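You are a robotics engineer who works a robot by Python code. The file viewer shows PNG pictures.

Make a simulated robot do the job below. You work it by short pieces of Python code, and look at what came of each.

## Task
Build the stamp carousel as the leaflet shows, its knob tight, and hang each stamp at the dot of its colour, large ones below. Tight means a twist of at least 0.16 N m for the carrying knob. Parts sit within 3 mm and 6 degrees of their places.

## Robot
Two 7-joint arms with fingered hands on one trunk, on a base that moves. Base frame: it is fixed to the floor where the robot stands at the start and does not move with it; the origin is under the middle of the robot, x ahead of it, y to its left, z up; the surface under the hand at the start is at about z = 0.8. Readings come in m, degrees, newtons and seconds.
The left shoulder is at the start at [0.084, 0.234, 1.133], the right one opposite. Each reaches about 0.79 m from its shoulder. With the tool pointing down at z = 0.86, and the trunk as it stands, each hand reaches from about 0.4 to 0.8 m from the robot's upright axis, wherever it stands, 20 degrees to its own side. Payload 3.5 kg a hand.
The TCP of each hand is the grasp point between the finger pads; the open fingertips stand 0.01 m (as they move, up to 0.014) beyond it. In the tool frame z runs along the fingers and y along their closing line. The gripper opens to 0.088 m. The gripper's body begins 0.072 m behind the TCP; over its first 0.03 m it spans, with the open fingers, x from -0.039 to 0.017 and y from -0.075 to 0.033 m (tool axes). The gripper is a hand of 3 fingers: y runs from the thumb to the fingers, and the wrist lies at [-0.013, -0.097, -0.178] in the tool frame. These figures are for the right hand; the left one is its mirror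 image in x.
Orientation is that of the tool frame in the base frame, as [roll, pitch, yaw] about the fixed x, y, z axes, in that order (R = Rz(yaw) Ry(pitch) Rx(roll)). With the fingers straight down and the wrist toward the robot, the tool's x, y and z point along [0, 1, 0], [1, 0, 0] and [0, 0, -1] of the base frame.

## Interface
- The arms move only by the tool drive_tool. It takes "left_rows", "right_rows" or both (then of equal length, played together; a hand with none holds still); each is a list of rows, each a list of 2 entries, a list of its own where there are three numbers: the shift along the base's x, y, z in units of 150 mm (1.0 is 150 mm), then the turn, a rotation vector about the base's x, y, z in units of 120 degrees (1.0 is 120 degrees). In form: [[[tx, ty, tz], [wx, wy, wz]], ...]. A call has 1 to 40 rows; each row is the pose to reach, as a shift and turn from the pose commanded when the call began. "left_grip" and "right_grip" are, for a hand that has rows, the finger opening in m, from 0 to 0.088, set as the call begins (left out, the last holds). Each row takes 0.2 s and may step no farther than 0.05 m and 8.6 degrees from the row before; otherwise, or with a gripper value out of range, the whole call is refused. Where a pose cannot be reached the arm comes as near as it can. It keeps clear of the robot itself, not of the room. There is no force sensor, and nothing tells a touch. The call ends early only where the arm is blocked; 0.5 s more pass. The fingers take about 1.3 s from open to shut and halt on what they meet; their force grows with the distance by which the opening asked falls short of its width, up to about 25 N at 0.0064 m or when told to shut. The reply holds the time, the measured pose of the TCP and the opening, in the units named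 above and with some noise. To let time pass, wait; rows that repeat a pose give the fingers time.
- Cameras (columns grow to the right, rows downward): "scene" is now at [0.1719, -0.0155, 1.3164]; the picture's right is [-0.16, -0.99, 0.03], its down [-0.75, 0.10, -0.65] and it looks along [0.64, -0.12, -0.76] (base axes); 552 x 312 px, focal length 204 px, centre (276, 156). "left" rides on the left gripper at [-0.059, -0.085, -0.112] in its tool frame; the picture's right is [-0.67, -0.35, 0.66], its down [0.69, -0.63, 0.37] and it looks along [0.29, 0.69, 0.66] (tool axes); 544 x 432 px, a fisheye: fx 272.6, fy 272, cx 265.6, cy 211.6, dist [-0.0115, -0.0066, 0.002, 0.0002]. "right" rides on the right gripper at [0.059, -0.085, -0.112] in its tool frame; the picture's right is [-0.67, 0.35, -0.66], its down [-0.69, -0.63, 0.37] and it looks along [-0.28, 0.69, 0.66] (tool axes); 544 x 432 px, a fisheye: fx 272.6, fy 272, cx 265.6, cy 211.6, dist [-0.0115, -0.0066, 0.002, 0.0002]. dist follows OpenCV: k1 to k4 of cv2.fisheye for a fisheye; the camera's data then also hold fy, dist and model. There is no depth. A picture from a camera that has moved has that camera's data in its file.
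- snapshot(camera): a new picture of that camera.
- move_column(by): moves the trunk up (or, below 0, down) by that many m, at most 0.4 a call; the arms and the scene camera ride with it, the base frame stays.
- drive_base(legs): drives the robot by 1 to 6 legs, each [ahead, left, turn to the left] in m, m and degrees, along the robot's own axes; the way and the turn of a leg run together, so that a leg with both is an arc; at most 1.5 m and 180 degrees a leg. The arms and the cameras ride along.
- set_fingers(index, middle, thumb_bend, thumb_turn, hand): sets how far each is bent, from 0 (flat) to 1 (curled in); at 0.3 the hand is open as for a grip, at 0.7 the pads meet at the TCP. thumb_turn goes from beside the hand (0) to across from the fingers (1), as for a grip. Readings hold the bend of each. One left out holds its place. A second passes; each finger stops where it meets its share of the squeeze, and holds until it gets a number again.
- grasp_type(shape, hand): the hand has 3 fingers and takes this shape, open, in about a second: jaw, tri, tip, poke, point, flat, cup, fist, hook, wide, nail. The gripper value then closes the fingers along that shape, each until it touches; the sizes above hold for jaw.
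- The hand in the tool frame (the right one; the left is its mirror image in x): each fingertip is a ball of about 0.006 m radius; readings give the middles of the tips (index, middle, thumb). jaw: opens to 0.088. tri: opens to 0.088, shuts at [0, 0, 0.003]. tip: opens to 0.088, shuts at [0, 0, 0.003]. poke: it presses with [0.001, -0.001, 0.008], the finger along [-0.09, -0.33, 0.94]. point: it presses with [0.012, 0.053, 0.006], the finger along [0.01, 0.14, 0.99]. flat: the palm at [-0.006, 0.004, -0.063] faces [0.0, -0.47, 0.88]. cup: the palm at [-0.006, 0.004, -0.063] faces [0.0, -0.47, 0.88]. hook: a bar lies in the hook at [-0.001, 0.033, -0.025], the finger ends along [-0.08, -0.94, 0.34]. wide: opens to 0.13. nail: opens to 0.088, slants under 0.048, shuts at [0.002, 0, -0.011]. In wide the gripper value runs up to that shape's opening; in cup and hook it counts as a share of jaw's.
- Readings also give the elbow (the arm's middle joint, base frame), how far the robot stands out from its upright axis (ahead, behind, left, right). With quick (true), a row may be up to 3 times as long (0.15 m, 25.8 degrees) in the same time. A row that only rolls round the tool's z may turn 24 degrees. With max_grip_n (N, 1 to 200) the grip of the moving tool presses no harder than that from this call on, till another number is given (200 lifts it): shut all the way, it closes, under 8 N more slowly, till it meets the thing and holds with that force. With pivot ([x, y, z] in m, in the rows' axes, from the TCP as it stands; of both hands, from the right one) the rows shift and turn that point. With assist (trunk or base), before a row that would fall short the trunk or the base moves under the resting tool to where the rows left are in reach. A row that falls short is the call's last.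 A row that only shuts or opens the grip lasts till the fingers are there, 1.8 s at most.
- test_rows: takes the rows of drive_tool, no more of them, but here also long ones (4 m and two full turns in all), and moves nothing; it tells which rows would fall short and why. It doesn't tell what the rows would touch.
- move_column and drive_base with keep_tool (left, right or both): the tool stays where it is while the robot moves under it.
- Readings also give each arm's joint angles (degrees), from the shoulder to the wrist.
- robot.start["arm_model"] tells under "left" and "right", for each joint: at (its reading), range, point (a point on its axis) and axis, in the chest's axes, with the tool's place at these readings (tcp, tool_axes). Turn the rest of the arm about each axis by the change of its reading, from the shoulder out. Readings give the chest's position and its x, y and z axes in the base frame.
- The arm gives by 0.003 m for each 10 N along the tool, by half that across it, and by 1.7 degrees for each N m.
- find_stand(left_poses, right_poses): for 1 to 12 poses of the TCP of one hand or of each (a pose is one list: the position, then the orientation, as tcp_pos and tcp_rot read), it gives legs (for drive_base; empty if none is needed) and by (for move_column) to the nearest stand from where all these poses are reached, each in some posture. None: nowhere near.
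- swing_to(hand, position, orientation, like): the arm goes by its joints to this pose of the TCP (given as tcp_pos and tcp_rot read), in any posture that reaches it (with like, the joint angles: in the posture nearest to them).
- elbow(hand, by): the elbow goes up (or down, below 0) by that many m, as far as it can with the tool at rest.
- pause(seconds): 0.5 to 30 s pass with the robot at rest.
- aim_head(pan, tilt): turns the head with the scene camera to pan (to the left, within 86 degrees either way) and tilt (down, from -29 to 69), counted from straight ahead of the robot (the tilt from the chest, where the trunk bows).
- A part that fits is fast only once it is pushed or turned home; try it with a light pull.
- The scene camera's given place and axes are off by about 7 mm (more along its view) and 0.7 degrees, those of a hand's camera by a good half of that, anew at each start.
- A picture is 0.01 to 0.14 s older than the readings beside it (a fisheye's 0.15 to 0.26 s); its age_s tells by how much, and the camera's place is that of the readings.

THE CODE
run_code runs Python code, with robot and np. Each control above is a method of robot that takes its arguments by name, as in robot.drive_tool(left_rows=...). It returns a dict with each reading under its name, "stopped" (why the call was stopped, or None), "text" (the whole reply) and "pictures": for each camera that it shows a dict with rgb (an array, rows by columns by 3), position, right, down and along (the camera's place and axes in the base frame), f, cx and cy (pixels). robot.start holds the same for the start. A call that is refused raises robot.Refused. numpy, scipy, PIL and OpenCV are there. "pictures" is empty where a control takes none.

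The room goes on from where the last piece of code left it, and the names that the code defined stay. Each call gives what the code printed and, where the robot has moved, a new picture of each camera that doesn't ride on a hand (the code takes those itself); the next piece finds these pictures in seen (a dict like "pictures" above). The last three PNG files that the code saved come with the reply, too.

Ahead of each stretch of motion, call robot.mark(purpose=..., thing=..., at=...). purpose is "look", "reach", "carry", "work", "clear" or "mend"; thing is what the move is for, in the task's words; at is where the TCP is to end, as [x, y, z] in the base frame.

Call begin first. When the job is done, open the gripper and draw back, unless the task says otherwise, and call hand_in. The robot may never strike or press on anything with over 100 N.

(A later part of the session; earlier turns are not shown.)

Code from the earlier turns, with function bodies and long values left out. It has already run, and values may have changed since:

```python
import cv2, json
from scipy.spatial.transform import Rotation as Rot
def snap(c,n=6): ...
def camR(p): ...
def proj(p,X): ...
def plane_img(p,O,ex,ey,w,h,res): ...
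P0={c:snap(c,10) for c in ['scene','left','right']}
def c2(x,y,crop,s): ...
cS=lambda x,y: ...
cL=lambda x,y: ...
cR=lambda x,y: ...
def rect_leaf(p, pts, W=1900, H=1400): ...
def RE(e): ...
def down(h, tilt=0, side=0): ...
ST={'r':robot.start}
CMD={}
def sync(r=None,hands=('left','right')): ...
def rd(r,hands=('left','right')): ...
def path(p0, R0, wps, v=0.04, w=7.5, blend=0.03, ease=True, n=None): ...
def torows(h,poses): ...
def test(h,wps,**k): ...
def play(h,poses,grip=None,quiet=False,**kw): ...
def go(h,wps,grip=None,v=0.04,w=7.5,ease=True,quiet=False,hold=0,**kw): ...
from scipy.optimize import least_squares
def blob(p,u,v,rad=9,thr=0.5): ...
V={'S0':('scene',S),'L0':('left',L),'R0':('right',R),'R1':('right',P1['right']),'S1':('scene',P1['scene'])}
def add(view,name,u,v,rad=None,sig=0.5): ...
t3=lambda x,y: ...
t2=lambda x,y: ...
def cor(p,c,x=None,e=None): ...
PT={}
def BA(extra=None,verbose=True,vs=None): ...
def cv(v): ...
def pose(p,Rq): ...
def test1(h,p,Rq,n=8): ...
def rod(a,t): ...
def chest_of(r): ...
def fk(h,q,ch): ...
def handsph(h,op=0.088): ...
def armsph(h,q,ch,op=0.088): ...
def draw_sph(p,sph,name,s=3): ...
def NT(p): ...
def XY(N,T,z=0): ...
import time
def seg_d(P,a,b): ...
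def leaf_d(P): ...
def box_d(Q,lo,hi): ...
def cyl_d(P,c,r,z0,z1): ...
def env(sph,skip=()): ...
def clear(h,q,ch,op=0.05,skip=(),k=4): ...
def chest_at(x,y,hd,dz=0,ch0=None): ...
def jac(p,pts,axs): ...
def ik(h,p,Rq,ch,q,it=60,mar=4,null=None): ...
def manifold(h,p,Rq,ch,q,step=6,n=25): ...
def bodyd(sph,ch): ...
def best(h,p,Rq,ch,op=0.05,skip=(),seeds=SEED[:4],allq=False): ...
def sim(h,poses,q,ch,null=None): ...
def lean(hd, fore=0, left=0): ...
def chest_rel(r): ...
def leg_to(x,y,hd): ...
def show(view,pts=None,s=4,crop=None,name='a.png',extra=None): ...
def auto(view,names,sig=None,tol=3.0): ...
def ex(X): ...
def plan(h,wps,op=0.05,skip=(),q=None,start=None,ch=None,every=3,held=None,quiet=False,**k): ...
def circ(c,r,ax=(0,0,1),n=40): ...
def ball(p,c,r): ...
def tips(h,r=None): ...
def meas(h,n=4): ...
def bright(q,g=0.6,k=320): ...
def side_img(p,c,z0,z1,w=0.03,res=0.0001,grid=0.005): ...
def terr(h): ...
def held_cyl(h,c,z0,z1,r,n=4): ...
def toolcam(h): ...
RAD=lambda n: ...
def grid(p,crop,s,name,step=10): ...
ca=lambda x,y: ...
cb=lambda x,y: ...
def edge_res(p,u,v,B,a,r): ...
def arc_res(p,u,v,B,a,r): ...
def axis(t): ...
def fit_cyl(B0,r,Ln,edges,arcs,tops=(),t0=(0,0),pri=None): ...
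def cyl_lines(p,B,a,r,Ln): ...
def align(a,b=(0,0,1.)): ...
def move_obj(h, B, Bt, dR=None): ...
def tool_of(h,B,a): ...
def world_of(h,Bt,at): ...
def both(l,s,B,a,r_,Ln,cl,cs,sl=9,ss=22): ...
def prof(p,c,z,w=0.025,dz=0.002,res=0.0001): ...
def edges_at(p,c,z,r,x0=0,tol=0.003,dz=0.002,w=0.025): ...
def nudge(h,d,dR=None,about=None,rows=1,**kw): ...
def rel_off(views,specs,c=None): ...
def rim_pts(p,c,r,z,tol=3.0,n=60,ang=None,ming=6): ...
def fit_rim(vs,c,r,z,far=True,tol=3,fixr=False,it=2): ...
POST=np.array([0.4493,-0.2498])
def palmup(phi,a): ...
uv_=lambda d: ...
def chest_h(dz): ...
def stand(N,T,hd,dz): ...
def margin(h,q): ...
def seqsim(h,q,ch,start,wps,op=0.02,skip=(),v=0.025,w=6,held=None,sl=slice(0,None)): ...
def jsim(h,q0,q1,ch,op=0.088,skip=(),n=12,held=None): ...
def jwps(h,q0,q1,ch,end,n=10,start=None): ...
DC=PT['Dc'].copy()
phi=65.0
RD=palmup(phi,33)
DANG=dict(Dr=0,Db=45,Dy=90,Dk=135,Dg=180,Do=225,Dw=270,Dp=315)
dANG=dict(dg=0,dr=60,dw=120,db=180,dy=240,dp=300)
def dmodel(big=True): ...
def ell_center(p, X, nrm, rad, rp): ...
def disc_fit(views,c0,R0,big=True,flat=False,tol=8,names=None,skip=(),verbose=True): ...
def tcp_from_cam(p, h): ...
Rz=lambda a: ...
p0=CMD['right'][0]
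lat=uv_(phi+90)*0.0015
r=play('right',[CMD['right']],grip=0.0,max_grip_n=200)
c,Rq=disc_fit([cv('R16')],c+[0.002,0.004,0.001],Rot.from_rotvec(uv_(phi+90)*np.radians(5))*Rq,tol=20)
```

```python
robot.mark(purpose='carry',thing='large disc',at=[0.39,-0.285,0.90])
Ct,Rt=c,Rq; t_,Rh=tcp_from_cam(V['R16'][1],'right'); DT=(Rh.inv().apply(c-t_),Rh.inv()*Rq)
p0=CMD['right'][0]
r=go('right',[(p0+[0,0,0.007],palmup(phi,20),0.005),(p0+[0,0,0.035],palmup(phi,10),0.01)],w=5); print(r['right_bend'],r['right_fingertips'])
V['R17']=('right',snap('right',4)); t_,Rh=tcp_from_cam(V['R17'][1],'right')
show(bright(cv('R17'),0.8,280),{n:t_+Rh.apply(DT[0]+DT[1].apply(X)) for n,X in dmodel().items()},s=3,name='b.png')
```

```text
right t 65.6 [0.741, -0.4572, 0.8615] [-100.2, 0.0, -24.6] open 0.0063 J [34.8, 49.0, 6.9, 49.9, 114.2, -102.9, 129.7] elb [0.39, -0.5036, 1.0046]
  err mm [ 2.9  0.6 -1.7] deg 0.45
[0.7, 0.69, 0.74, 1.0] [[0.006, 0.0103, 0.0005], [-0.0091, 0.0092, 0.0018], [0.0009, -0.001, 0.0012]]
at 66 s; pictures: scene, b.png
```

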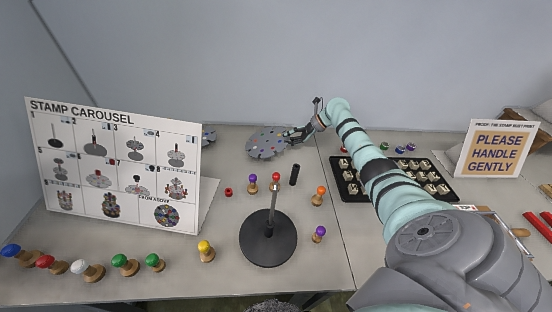

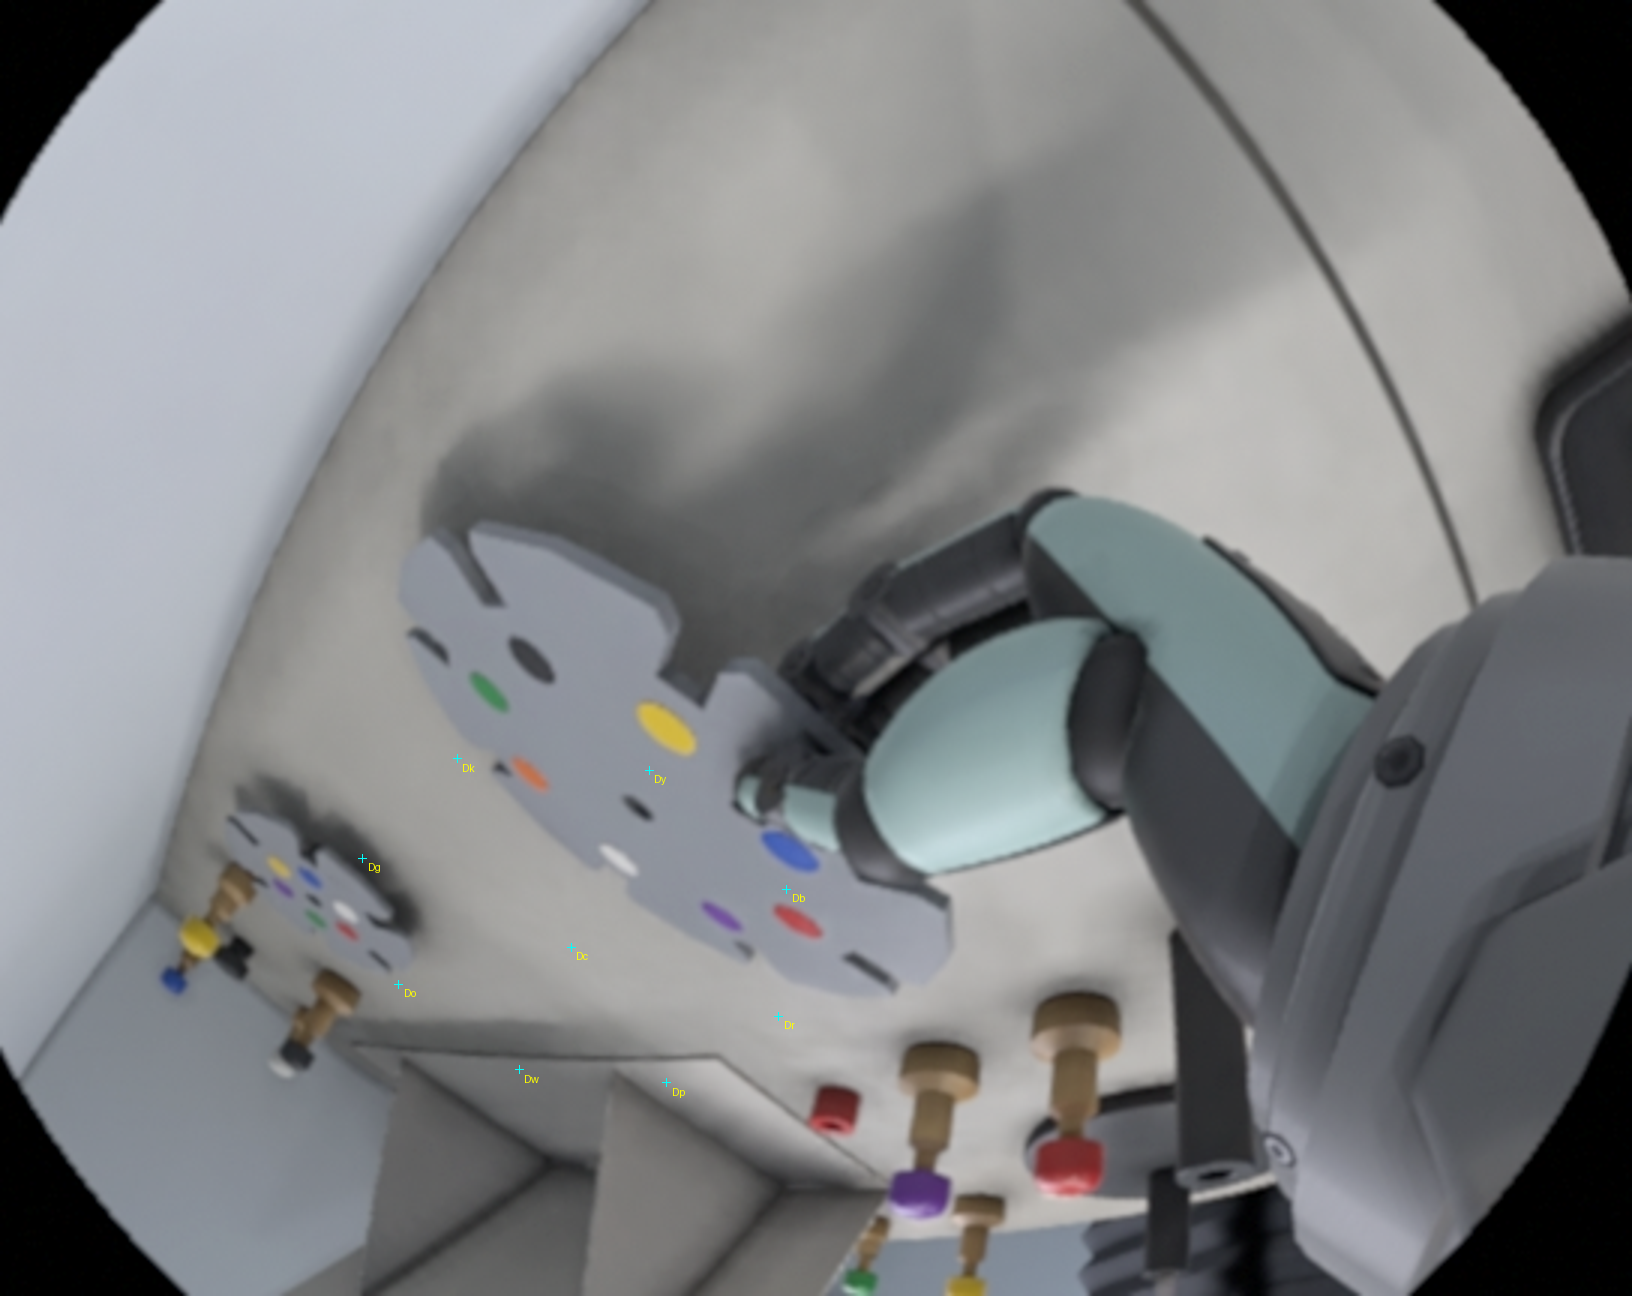

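```python
def disc_init(p,pix,c0,R0,big=True):
    M=dmodel(big)
    f=lambda x:np.concatenate([proj(p,c0+x[:3]+(Rot.from_rotvec(x[3:])*R0).apply(M[n]))-uv for n,uv in pix.items()])
    s=least_squares(f,np.zeros(6),x_scale=[.001]*3+[.01]*3); return c0+s.x[:3],Rot.from_rotvec(s.x[3:])*R0
def disc_report(c,Rq,pic,h='right',rr=0.0895):
    t_,Rh=tcp_from_cam(pic,h); ct=Rh.inv().apply(c-t_); nt=Rh.inv().apply(Rq.apply([0,0,1]))
    low=circ(c-Rq.apply([0,0,0.004]),rr,Rq.apply([0,0,1]))[:,2].min(); hub=circ(c-Rq.apply([0,0,0.022]),0.019,Rq.apply([0,0,1]))[:,2].min()
    print('in tool: centre',ct,'normal',nt,'level at a=%.1f roll %.1f'%(np.degrees(np.arctan2(-nt[2],-nt[1])),np.degrees(np.arcsin(nt[0]))),'lowest rim %.4f hub %.4f'%(low,hub))
    return ct,Rh.inv()*Rq
c,Rq=disc_init(cv('R17'),{n:t3(*xy) for n,xy in dict(Dy=(666,727),Dk=(531,660),Dg=(489,692),Do=(529,773),Dw=(618,859),Dp=(721,915),Dr=(798,920),Db=(790,850),Dc=(638,807)).items()},Ct,Rt)
c,Rq=disc_fit([cv('R17')],c,Rq); DT=disc_report(c,Rq,V['R17'][1])
```

```text
disc [ 0.7654 -0.401   0.8366] normal deg [11.7 17. ] yaw 175.5 sd [0.1 0.4 0.3] [0.1 0.1 0.1] used 9 rms 0.13
in tool: centre [-0.0011  0.0145  0.0672] normal [ 0.0649 -0.9817  0.1791] level at a=-10.3 roll 3.7 lowest rim 0.8010 hub 0.8093
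at 66 s; pictures: none, as the robot has not moved
```

```python
p0=CMD['right'][0]
wps=[(p0+[0,0,0.008],palmup(phi,-10))]
plan('right',wps,op=0.01,skip=('D',))
r=go('right',wps,w=4); print(r['right_bend'],r['right_fingertips'])
V['R18']=('right',snap('right',4)); t_,Rh=tcp_from_cam(V['R18'][1],'right')
show(bright(cv('R18'),0.8,280),{n:t_+Rh.apply(DT[0]+DT[1].apply(X)) for n,X in dmodel().items()},s=3,name='b.png')
```

```text
0 [ 0.738 -0.458  0.864]  [  34   48    8   48  116 -103  128] elbz 1.00 [(32, 'table', 7), (52, 'back', 17)] arm (52, 'back', 17) body 248
3 [ 0.738 -0.458  0.868]  [  35   47   12   42  121 -104  122] elbz 1.00 [(29, 'table', 7), (44, 'tray', 15)] arm (44, 'tray', 15) body 244
6 [ 0.738 -0.458  0.871]  [  38   45   16   33  127 -107  116] elbz 1.00 [(24, 'tray', 15), (25, 'table', 10)] arm (24, 'tray', 15) body 240
right t 68.0 [0.7395, -0.4573, 0.8699] [-80.2, 0.0, -24.7] open 0.0058 J [37.6, 45.4, 15.7, 34.0, 126.7, -107.0, 116.2] elb [0.4034, -0.4862, 1.0026]
  err mm [ 1.4  0.5 -1.3] deg 0.36
[0.69, 0.68, 0.73, 1.0] [[0.006, 0.0103, 0.0005], [-0.0091, 0.0092, 0.0018], [0.0024, -0.0017, 0.0016]]
at 68 s; pictures: scene, b.png
```

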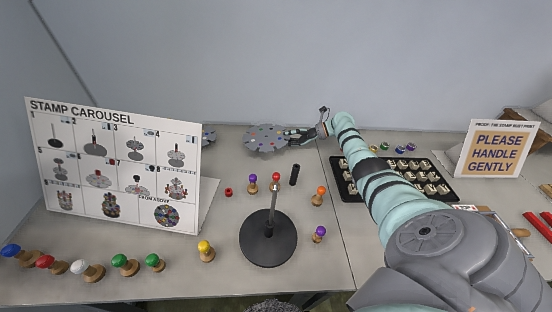

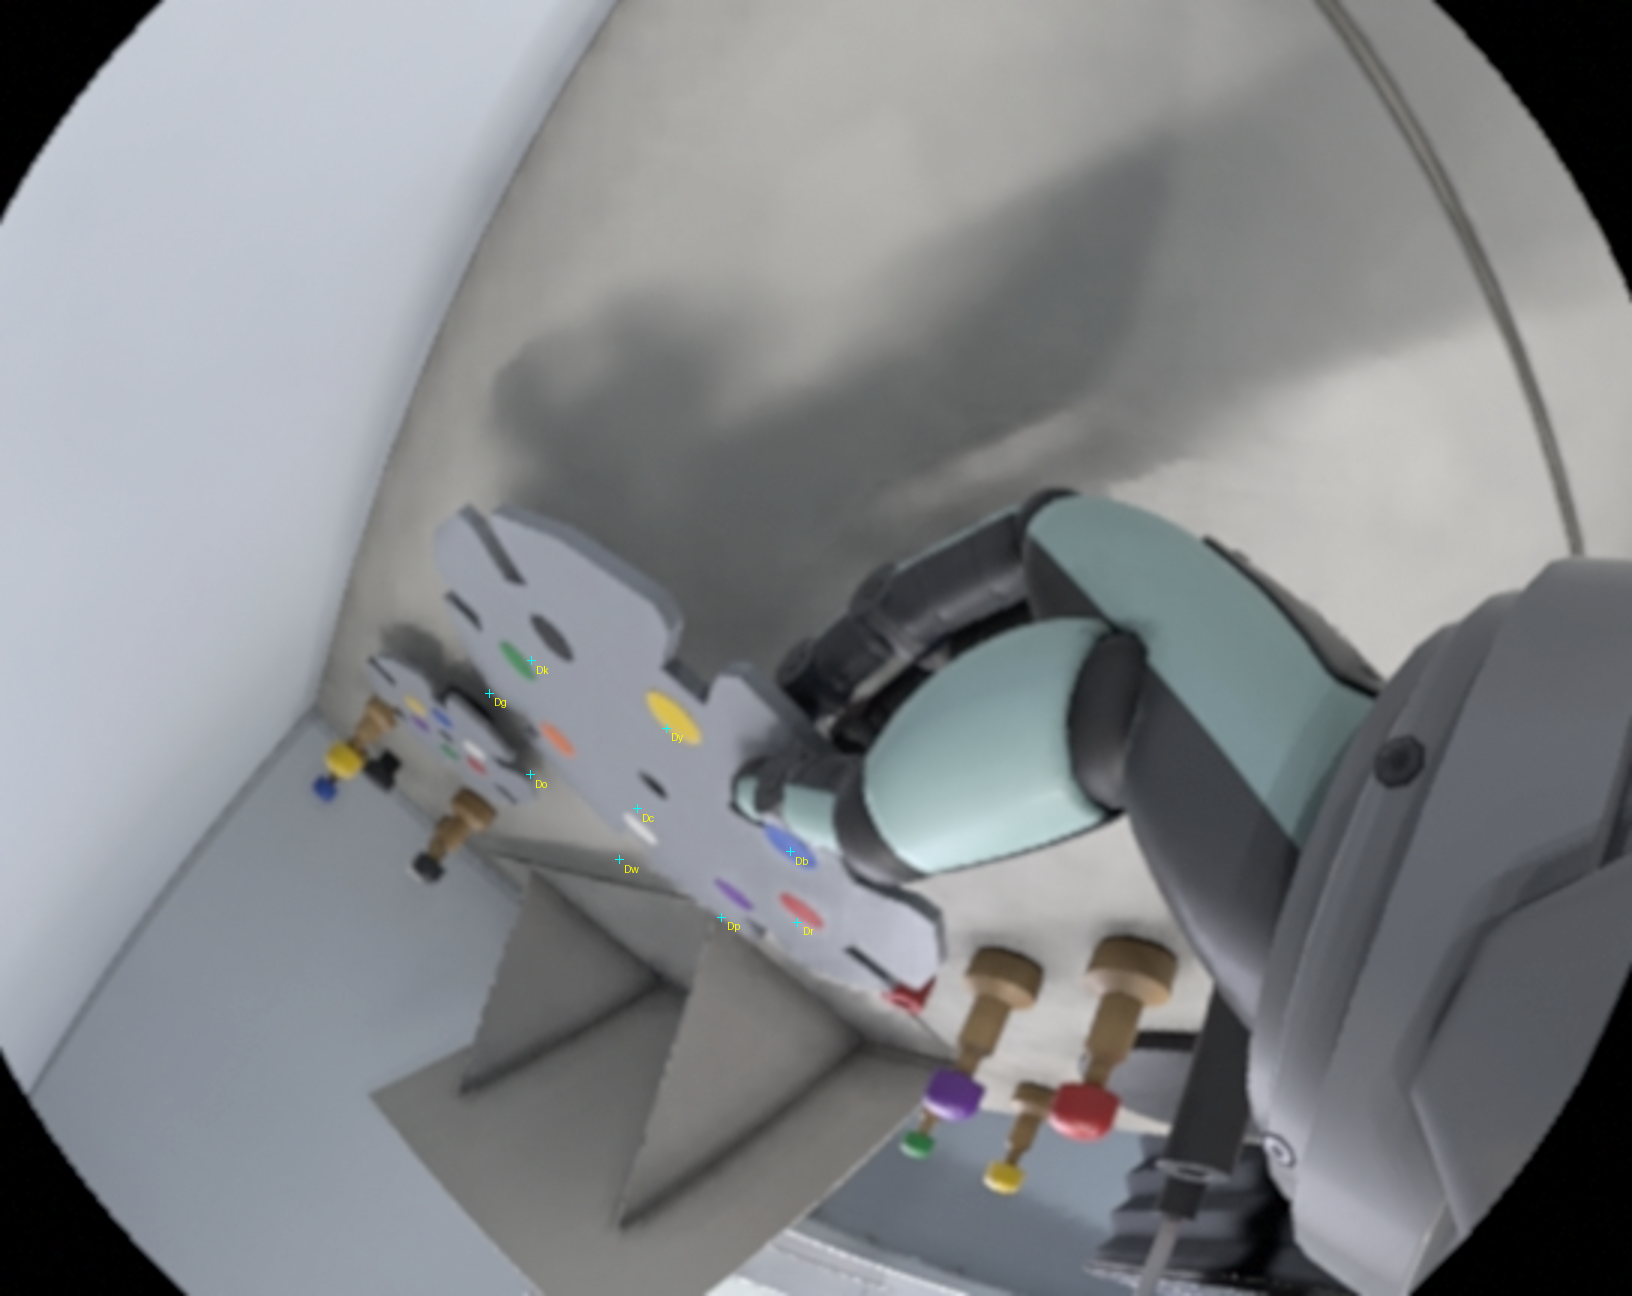

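```python
c,Rq=disc_init(cv('R18'),{n:t3(*xy) for n,xy in dict(Dy=(674,717),Dk=(552,637),Dg=(518,660),Do=(558,738),Dw=(639,828),Dp=(734,894),Dr=(802,910),Dc=(653,785)).items()},c,Rq)
c,Rq=disc_fit([cv('R18')],c,Rq,skip=('Db',)); DT=disc_report(c,Rq,V['R18'][1])
print('pinch radius',np.linalg.norm(DT[0]-[0,0.004,0.001]))
```

```text
disc [ 0.7689 -0.3954  0.8589] normal deg [9.  4.3] yaw 176.9 sd [0.1 0.5 0.2] [0.1 0.1 0.1] used 8 rms 0.13
in tool: centre [-0.0011  0.0224  0.0656] normal [ 0.1102 -0.9489  0.2958] level at a=-17.3 roll 6.3 lowest rim 0.8394 hub 0.8340
pinch radius 0.06721038521996013
at 68 s; pictures: none, as the robot has not moved
```

```python
def level_pose(DT,c,phi):
    # tool pose that holds the disc level with its centre at c, the hand coming along heading phi
    ct,Rt=DT; nt=Rt.apply([0,0,1]); f=ct-nt*(ct@nt); f/=np.linalg.norm(f)
    A=np.array([f,np.cross(nt,f),nt]).T; B=np.array([uv_(phi),uv_(phi+90),[0,0,1]]).T
    Rh=Rot.from_matrix(B@A.T); return np.array(c)-Rh.apply(ct),Rh
t0=time.time(); ch=chest_of(ST['r']); qn=np.array(ST['r']['right_joint angles'])
for st in [(0.0,0.1,-25),(-0.04,0.08,-20),(-0.05,0.1,-10),(-0.08,0.05,-10),(0.0,0.14,-30),(-0.1,0.0,-15)]:
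    c2_=stand(*st,0.04); print(st)
    for ph in (25,35):
        P_,Rh=level_pose(DT,[*POST,1.08],ph)
        res=best('right',P_,Rh,c2_,op=0.01,skip=('D',),seeds=[[30,60,-10,110,130,-50,140]],allq=True); out=[]
        for c_,q in res[::2]:
            o=seqsim('right',q,c2_,(P_,Rh),[(P_-[0,0,0.18],None)],op=0.01,skip=('D','base','slS','post'))
            if o and q[5]<-15: out.append((round(min(o[1],margin('right',q))),np.round(q).astype(int).tolist(),np.round(o[0]).astype(int).tolist(),o[2:]))
        out.sort(key=lambda x:-x[0]); print('   ',ph,out[:1])
print(time.time()-t0)
```

```text
(0.0, 0.1, -25)
    25 []
    35 [(20, [24, 86, -22, 124, 129, -25, 138], [13, 60, -26, 108, 124, -30, 113], ((21, 'sp', 9), 4, 233))]
(-0.04, 0.08, -20)
    25 []
    35 [(23, [25, 87, -22, 121, 127, -23, 140], [13, 60, -25, 105, 123, -28, 115], ((21, 'sp', 9), 4, 245))]
(-0.05, 0.1, -10)
    25 []
    35 [(23, [-20, 84, 21, 121, 137, -29, 131], [-8, 59, -3, 106, 130, -34, 109], ((21, 'sp', 9), 5, 275))]
(-0.08, 0.05, -10)
    25 []
    35 [(24, [6, 94, -8, 120, 136, -15, 131], [5, 63, -19, 105, 126, -22, 111], ((21, 'sp', 9), 4, 263))]
(0.0, 0.14, -30)
    25 [(8, [26, 83, -22, 127, 102, -23, 164], [13, 58, -27, 110, 108, -24, 127], ((41, 'sp', 6), 6, 218))]
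    35 [(28, [26, 74, -15, 116, 129, -43, 142], [16, 52, -20, 100, 125, -46, 116], ((21, 'sp', 9), 4, 238))]
(-0.1, 0.0, -15)
    25 []
    35 [(4, [49, 83, -46, 116, 98, -16, 168], [26, 59, -37, 100, 110, -17, 127], ((21, 'sp', 9), 7, 240))]
4.228381395339966
at 68 s; pictures: none, as the robot has not moved
```

```python
for st in [(0.0,0.10,-35),(-0.03,0.10,-35),(-0.02,0.12,-42)]:
    c2_=stand(*st,0.04); print(st,'left elbow',NT(fk('left',ST['r']['left_joint angles'],c2_)[2][3]))
    for ph in (35,40):
        P_,Rh=level_pose(DT,[*POST,1.08],ph)
        res=best('right',P_,Rh,c2_,op=0.01,skip=('D',),seeds=[[30,60,-10,110,130,-50,140]],allq=True); out=[]
        for c_,q in res[::2]:
            o=seqsim('right',q,c2_,(P_,Rh),[(P_-[0,0,0.18],None)],op=0.01,skip=('D','base','slS','post'))
            if o and q[5]<-15: out.append((round(min(o[1],margin('right',q))),np.round(q).astype(int).tolist(),np.round(o[0]).astype(int).tolist(),o[2:]))
        out.sort(key=lambda x:-x[0]); print('   ',ph,out[:1])
# target in the present stand that the drive carries to above the post
def se2(x,y,hd): return np.array([x,y,0]),Rz(hd)
STP=(-0.03,0.10,-35); x,y,_=XY(*STP[:2]); A=se2(*ST['r']['robot x, y, heading']); Bq=se2(x,y,STP[2])
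P_,Rh=level_pose(DT,[*POST,1.105],35)
dRb=A[1]*Bq[1].inv(); P_now=A[0]+dRb.apply(P_-Bq[0]); R_now=dRb*Rh; print(P_now,P_now+R_now.apply(DT[0]))
HD=np.array([[*(DT[0]+DT[1].apply(0.078*uv_(a_)-[0,0,0.002])),0.012] for a_ in range(0,360,30)]+[[*(DT[0]+DT[1].apply([0,0,-0.012])),0.02]])
Pa,Ra=level_pose(DT,c+[-0.012,0,0.05],65)
wps=[(Pa,Ra,0.015),(P_now,R_now,0.03)]
plan('right',wps,op=0.01,skip=('D',),held=HD)
```

```text
(0.0, 0.1, -35) left elbow [0.3156 0.5097 1.2913]
    35 [(26, [61, 79, -58, 117, 138, -22, 129], [37, 59, -51, 100, 137, -26, 103], ((21, 'sp', 9), 3, 228))]
    40 [(32, [46, 68, -35, 111, 131, -43, 140], [31, 50, -36, 94, 129, -46, 113], ((9, 'sp', 9), 4, 223))]
(-0.03, 0.1, -35) left elbow [0.2856 0.5097 1.2913]
    35 [(23, [47, 64, -34, 109, 119, -42, 149], [31, 46, -34, 93, 120, -42, 119], ((21, 'sp', 9), 4, 214))]
    40 [(23, [43, 53, -22, 103, 122, -60, 149], [30, 38, -23, 87, 120, -60, 121], ((9, 'sp', 9), 4, 198))]
(-0.02, 0.12, -42) left elbow [0.3432 0.4882 1.2913]
    35 [(31, [57, 60, -44, 103, 128, -42, 141], [40, 44, -42, 87, 129, -44, 113], ((21, 'sp', 9), 4, 211))]
    40 [(30, [53, 51, -32, 97, 129, -60, 142], [39, 37, -32, 80, 128, -61, 116], ((9, 'sp', 9), 4, 194))]
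[ 0.6658 -0.1203  1.1069] [ 0.6809 -0.0526  1.105 ]
0 [ 0.735 -0.458  0.883]  [  35   45   17   38  129 -107  116] elbz 0.99 [(29, 'tray', 15), (34, 'table', 10)] arm (29, 'tray', 15) body 240
3 [ 0.725 -0.442  0.92 ]  [  28   43   21   53  132 -104  120] elbz 0.97 [(53, 'tray', 15), (65, 'table', 10)] arm (53, 'tray', 15) body 236
6 [ 0.711 -0.368  0.963]  [ 23  40  18  77 128 -96 132] elbz 0.95 [(59, 'Lo', 27), (67, 'leaf', 42)] arm (59, 'Lo', 27) body 226
9 [ 0.698 -0.293  1.006]  [ 24  39  13  92 123 -91 143] elbz 0.95 [(2, 'leaf', 42), (56, 'Lo', 27)] arm (56, 'Lo', 27) body 219
12 [ 0.684 -0.219  1.05 ]  [ 28  38   7 102 117 -86 154] elbz 0.95 [(-6, 'leaf', 41), (57, 'Lo', 26)] arm (57, 'Lo', 26) body 211
15 [ 0.67  -0.145  1.093]  [ 36  36  -1 108 110 -83 166] elbz 0.96 [(-9, 'leaf', 4), (46, 'Lo', 24)] arm (46, 'Lo', 24) body 202
16 [ 0.666 -0.12   1.107]  [ 39  35  -3 109 108 -83 169] elbz 0.97 [(-3, 'leaf', 6), (44, 'Lo', 24)] arm (35, 'leaf', 13) body 198
at 68 s; pictures: none, as the robot has not moved
```

```python
Pb,Rb=level_pose(DT,[0.70,-0.33,1.11],68)
wps=[(Pa,Ra,0.015),(Pb,Rb,0.028)]
q1,w_,f_=plan('right',wps,op=0.01,skip=('D',),held=HD)
def drivesim(lg,qs,held={},skip=(),n=8):
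    x0,y0,h0=ST['r']['robot x, y, heading']; c0,M0=chest_of(ST['r'])
    for t in np.linspace(0,1,n+1):
        th=np.radians(lg[2])*t; k=np.sinc(th/2/np.pi); d=Rz(h0+np.degrees(th/2)).apply([lg[0]*t*k,lg[1]*t*k,0]); Rr=Rz(np.degrees(th))
        ch=(np.array([x0,y0,0])+d+Rr.apply(c0-[x0,y0,0]),Rr.as_matrix()@M0); out=[]
        for h,q in qs.items():
            sp=armsph(h,q,ch,0.03); p,Rm,_,_=fk(h,q,ch)
            if h in held: sp=np.vstack([sp,np.c_[p+held[h][:,:3]@Rm.T,held[h][:,3]]])
            e=env(sp,skip); out.append(sorted((round(float(v.min())*1000),n_,int(v.argmin())) for n_,v in e.items())[:2])
        b=np.array([x0,y0,0])+d; cs=np.array([NT(b+Rz(h0+np.degrees(th)).apply([sx*.235,sy*.21,0]))[:2] for sx,sy in ((1,1),(1,-1),(-1,-1),(-1,1))])
        leg=min(min(seg_d(np.array([l_]),cs[i],cs[(i+1)%4])[0] for i in range(4)) for l_ in ([0.43,-0.215],[0.43,-0.295],[0.43,0.57]))-0.028
        print('%.2f'%t,np.round(NT(b)[:2],2),out,'leg %.2f wall %.2f'%(leg,0.612-cs[:,1].max()))
STP=(-0.025,0.11,-38); x,y,_=XY(*STP[:2]); lg=leg_to(x,y,STP[2]); print(lg)
drivesim(lg,{'right':q1,'left':ST['r']['left_joint angles']},{'right':HD},skip=('D',))
```

```text
0 [ 0.735 -0.458  0.883]  [  35   45   17   38  129 -107  116] elbz 0.99 [(29, 'tray', 15), (35, 'table', 10)] arm (29, 'tray', 15) body 240
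3 [ 0.722 -0.452  0.931]  [  28   44   21   54  133 -105  121] elbz 0.98 [(62, 'tray', 15), (64, 'back', 37)] arm (62, 'tray', 15) body 241
6 [ 0.702 -0.427  1.009]  [  22   48   22   75  137 -101  136] elbz 0.98 [(94, 'back', 37), (95, 'tray', 26)] arm (95, 'tray', 26) body 257
9 [ 0.681 -0.403  1.086]  [ 21  54  23  88 140 -98 148] elbz 1.00 [(96, 'leaf', 42), (115, 'tray', 24)] arm (115, 'tray', 24) body 277
10 [ 0.674 -0.394  1.112]  [ 21  56  23  91 141 -97 152] elbz 1.01 [(94, 'leaf', 42), (123, 'tray', 24)] arm (123, 'tray', 24) body 284
[-0.15037437797954656, 0.16758949536759202, -45.5]
0.00 [ 0.15 -0.03] [[(94, 'leaf', 42), (123, 'tray', 24)], [(63, 'wall', 24), (235, 'Lw', 1)]] leg 0.07 wall 0.34
0.12 [ 0.12 -0.02] [[(119, 'leaf', 41), (152, 'post', 43)], [(52, 'wall', 24), (235, 'Lg', 0)]] leg 0.08 wall 0.34
0.25 [ 0.09 -0.01] [[(132, 'post', 43), (155, 'table', 24)], [(44, 'wall', 24), (234, 'Lg', 0)]] leg 0.08 wall 0.34
0.38 [0.07 0.01] [[(125, 'post', 43), (158, 'table', 24)], [(38, 'wall', 24), (234, 'Lg', 1)]] leg 0.09 wall 0.34
0.50 [0.05 0.02] [[(122, 'post', 42), (180, 'table', 24)], [(35, 'wall', 24), (234, 'sill', 22)]] leg 0.11 wall 0.34
0.62 [0.03 0.04] [[(132, 'post', 42), (201, 'Lo', 44)], [(35, 'wall', 24), (231, 'sill', 22)]] leg 0.14 wall 0.34
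0.75 [0.01 0.06] [[(155, 'post', 42), (217, 'Lo', 40)], [(37, 'wall', 24), (229, 'sill', 22)]] leg 0.18 wall 0.33
0.88 [-0.01  0.09] [[(180, 'post', 41), (229, 'Lo', 40)], [(43, 'wall', 24), (228, 'sill', 22)]] leg 0.21 wall 0.29
1.00 [-0.02  0.11] [[(211, 'post', 41), (241, 'sp', 41)], [(50, 'wall', 24), (226, 'sill', 21)]] leg 0.25 wall 0.24
at 68 s; pictures: none, as the robot has not moved
```

```python
r=go('right',wps,w=4); print(r['right_bend'],r['right_fingertips'])
def disc_now(name,DT,h='right',big=True,n=4,scene=False,**k):
    V[name]=(h,snap(h,n)); t_,Rh=tcp_from_cam(V[name][1],h); vs=[cv(name)]
    c,Rq=disc_fit(vs,t_+Rh.apply(DT[0]),Rh*DT[1],big=big,**k); return c,Rq,disc_report(c,Rq,V[name][1],h)
c,Rq,DT2=disc_now('R19',DT,skip=('Db',))
show(bright(cv('R19'),0.8,280),{n:c+Rq.apply(X) for n,X in dmodel().items()},s=3,name='b.png')
```

```text
right t 71.2 [0.6745, -0.3941, 1.1108] [-72.8, -6.6, -22.5] open 0.0068 J [21.2, 56.4, 23.1, 91.3, 140.9, -97.2, 152.1] elb [0.3298, -0.5462, 1.0134]
  err mm [ 0.5  0.2 -1.1] deg 0.35
[0.69, 0.68, 0.74, 1.0] [[0.0043, 0.0106, 0.0007], [-0.0101, 0.01, 0.0027], [0.0009, -0.0022, 0.0011]]
disc [ 0.7011 -0.3298  1.1091] normal deg [ 1.2 -0.1] yaw 179.3 sd [0.1 0.5 0.2] [0.2 0.1 0.1] used [(0, 'Dr'), (0, 'Dy'), (0, 'Dk'), (0, 'Dg'), (0, 'Do'), (0, 'Dp'), (0, 'Dc')] rms 0.08
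in tool: centre [-0.0004  0.0233  0.0657] normal [ 0.1348 -0.9443  0.3003] level at a=-17.6 roll 7.7 lowest rim 1.1032 hub 1.0867
at 71 s; pictures: scene, b.png
```

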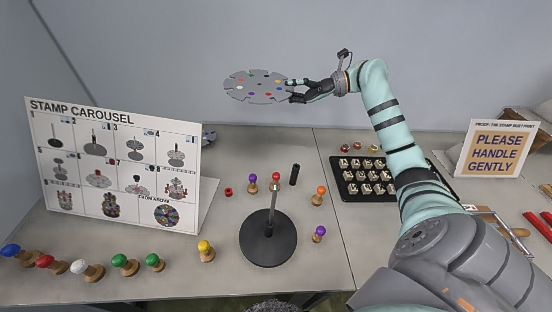

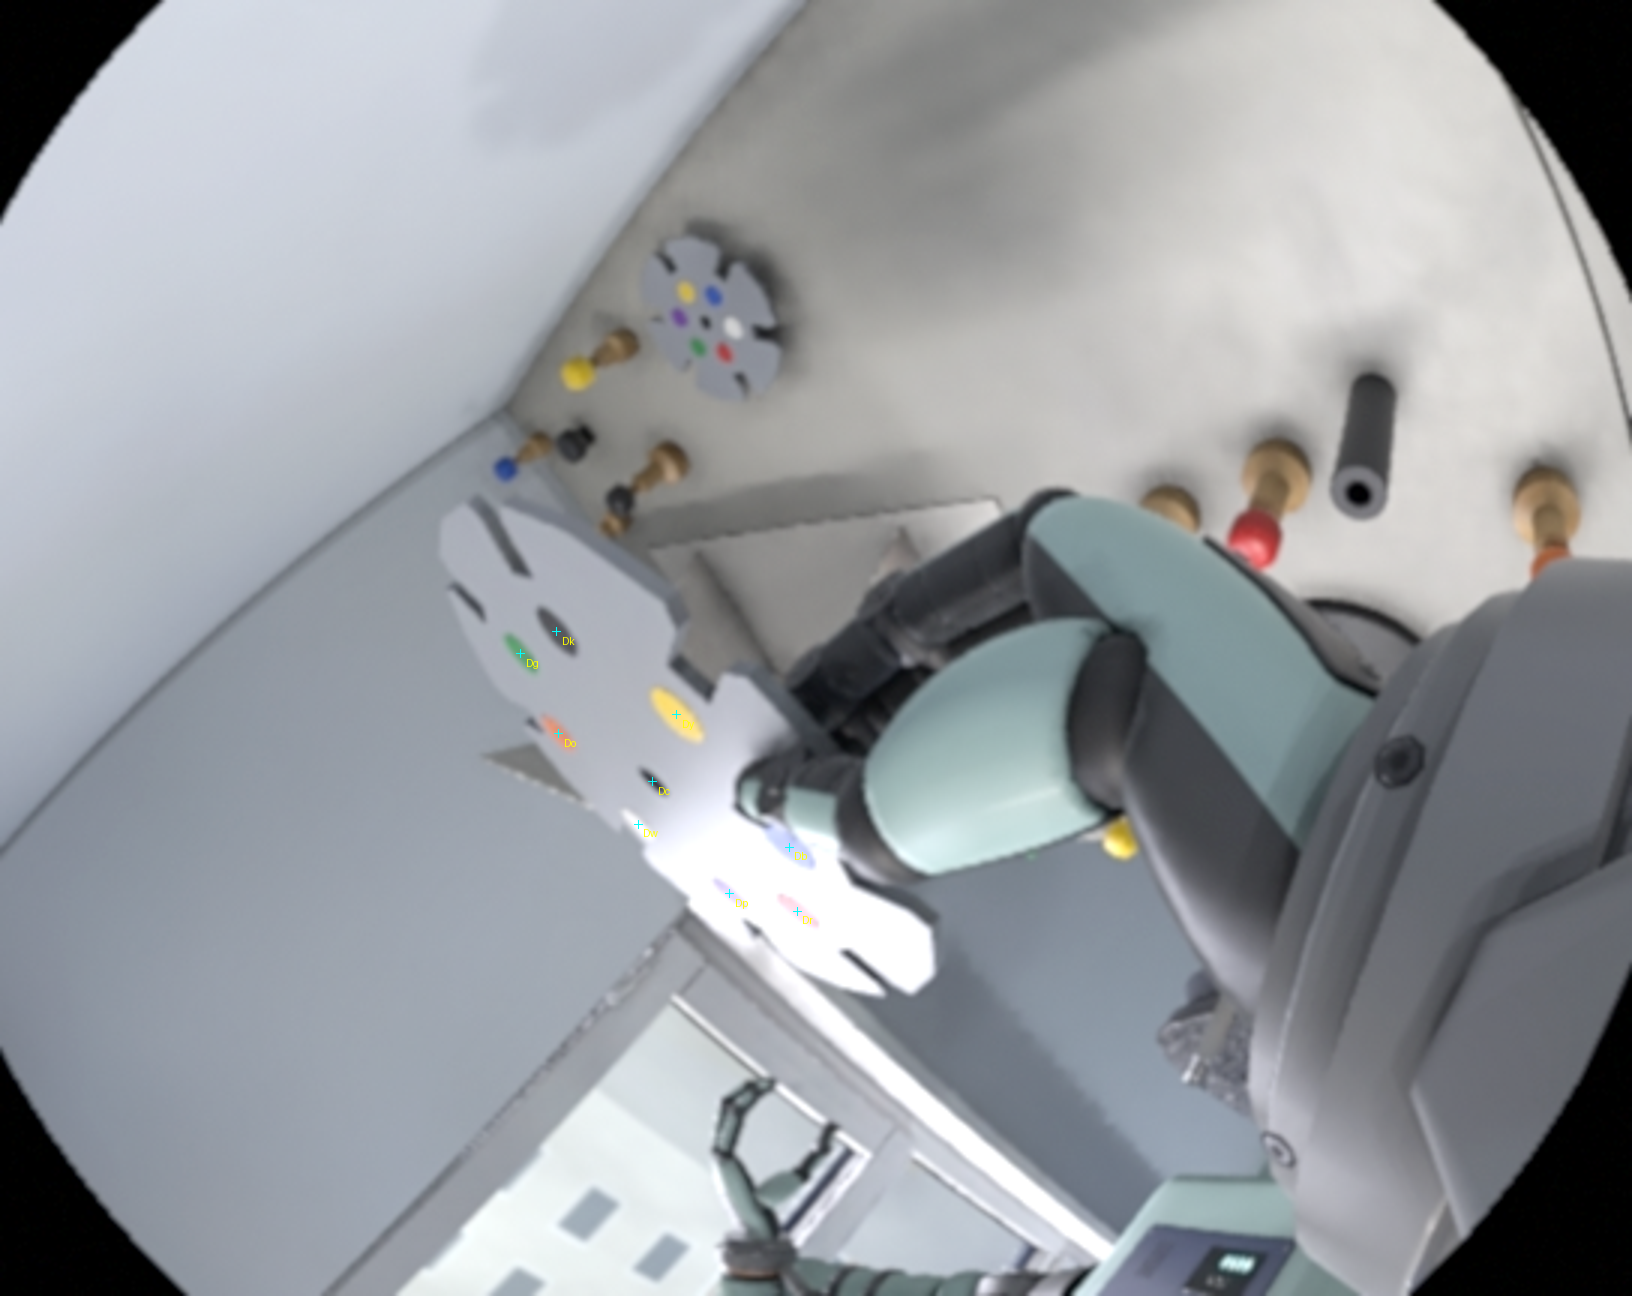

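```python
DT=DT2
r=robot.drive_base(legs=[lg]); ST['r']=r; print(r['stopped'],r['robot x, y, heading'])
r=robot.aim_head(pan=-3,tilt=30); rd(r); sync(r)
c,Rq,DT2=disc_now('R20',DT,skip=('Db',))
P_,Rh=level_pose(DT2,[*POST,1.082],36); P1_,_=level_pose(DT2,[*POST,1.105],36)
wps=[(P1_+[-0.01,-0.02,0],Rh,0.03),(P_,Rh,0.015)]
plan('right',wps+[(P_-[0,0,0.182],Rh)],op=0.01,skip=('D','post','slS'),held=HD)
```

```text
None [0.0295, 0.1151, -38.3]
left t 75.5 [0.4335, -0.0048, 1.1223] [179.9, -0.2, 49.0] open 0.0498 J [108.3, 79.3, -69.4, 138.4, 113.4, -100.3, 114.0] elb [0.4897, 0.3285, 1.2952]
right t 75.5 [0.1891, -0.4968, 1.112] [-72.8, -6.6, -68.1] open 0.0068 J [21.2, 56.4, 23.2, 91.2, 140.9, -97.2, 151.9] elb [-0.1638, -0.36, 1.0119]
disc [ 0.2527 -0.4729  1.1082] normal deg [0.2 0.7] yaw 133.3 sd [0.4 0.3 0.2] [0.1 0.2 0.1] used 8 rms 0.14
in tool: centre [0.     0.0235 0.0656] normal [ 0.1043 -0.9477  0.3017] level at a=-17.7 roll 6.0 lowest rim 1.1031 hub 1.0860
0 [ 0.21  -0.477  1.112]  [ 23  55  20  94 138 -95 153] elbz 1.01 [(233, 'sp', 41), (243, 'Lo', 40)] arm (278, 'table', 13) body 277
3 [ 0.273 -0.416  1.11 ]  [ 29  50  11 100 131 -90 157] elbz 0.99 [(212, 'sp', 44), (223, 'Lo', 39)] arm (271, 'table', 13) body 256
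6 [ 0.336 -0.356  1.109]  [ 37  43   2 102 123 -86 160] elbz 0.99 [(202, 'sp', 6), (217, 'leaf', 40)] arm (235, 'sp', 13) body 230
9 [ 0.386 -0.304  1.1  ]  [ 42  37  -6 102 116 -83 161] elbz 0.98 [(148, 'leaf', 40), (182, 'sp', 9)] arm (204, 'sp', 13) body 204
12 [ 0.393 -0.291  1.062]  [ 38  33  -7 102 112 -81 158] elbz 0.96 [(127, 'leaf', 40), (145, 'sp', 9)] arm (167, 'sp', 13) body 187
15 [ 0.393 -0.291  1.019]  [ 34  30  -7  99 110 -80 151] elbz 0.94 [(102, 'sp', 9), (117, 'leaf', 40)] arm (127, 'sp', 13) body 173
18 [ 0.393 -0.291  0.975]  [ 31  26  -7  95 109 -80 143] elbz 0.92 [(61, 'sp', 9), (100, 'Lp', 39)] arm (89, 'sp', 13) body 158
21 [ 0.393 -0.291  0.932]  [ 28  23  -7  90 108 -79 135] elbz 0.91 [(26, 'sp', 9), (68, 'Lp', 39)] arm (57, 'sp', 13) body 143
23 [ 0.393 -0.291  0.902]  [ 27  21  -6  86 108 -79 130] elbz 0.90 [(17, 'sp', 9), (42, 'base', 7)] arm (43, 'sp', 13) body 133
at 75 s; pictures: scene
```

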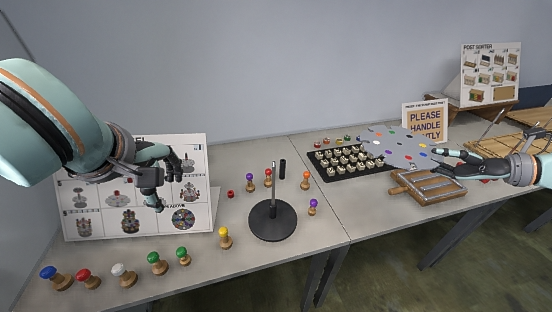

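```python
V['S20']=('scene',snap('scene',8)); V['L20']=('left',snap('left',8))
DT=DT2
rr=test('right',wps)
if 'every row is in reach' in rr['text']:
    r=go('right',wps,w=4)
    c,Rq,DT2=disc_now('R21',DT,skip=('Db',),n=8)
    V['S21']=('scene',snap('scene',8)); V['L21']=('left',snap('left',8))
    for v,crop,s_,nm in (('R21',(130,100,480,400),4.5,'a.png'),('S21',(215,110,355,245),9,'b.png'),('L21',(300,0,544,220),6,'c.png')):
        p=cv(v); o=cyl_lines(p,np.array([*POST,0.817]),np.array([0,0,1.]),.005,.229); o.update({n:c+Rq.apply(X) for n,X in dmodel().items()}); o['base']=circ([*POST,0.8115],0.0796)
        show(p,o,s=s_,crop=crop,name=nm)
```

```text
every row is in reach
right fingertips at the last pose, as now bent (base frame): [[0.4, -0.294, 1.074], [0.393, -0.282, 1.074], [0.393, -0.291, 1.084]]
right t 79.1 [0.3932, -0.292, 1.0832] [-72.5, -6.0, -53.8] open 0.0067 J [40.2, 35.0, -7.1, 103.4, 112.4, -80.9, 161.0] elb [-0.0194, -0.3383, 0.9717]
  err mm [ 0.2 -1.3 -1.3] deg 0.17
disc [ 0.4483 -0.2525  1.0798] normal deg [-0.6  1.9] yaw 147.2 sd [0.4 0.5 0.2] [0.2 0.2 0.1] used 8 rms 0.19
in tool: centre [0.     0.0246 0.0658] normal [ 0.0732 -0.948   0.3098] level at a=-18.1 roll 4.2 lowest rim 1.0727 hub 1.0572
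at 79 s; pictures: scene, a.png, b.png, c.png
```

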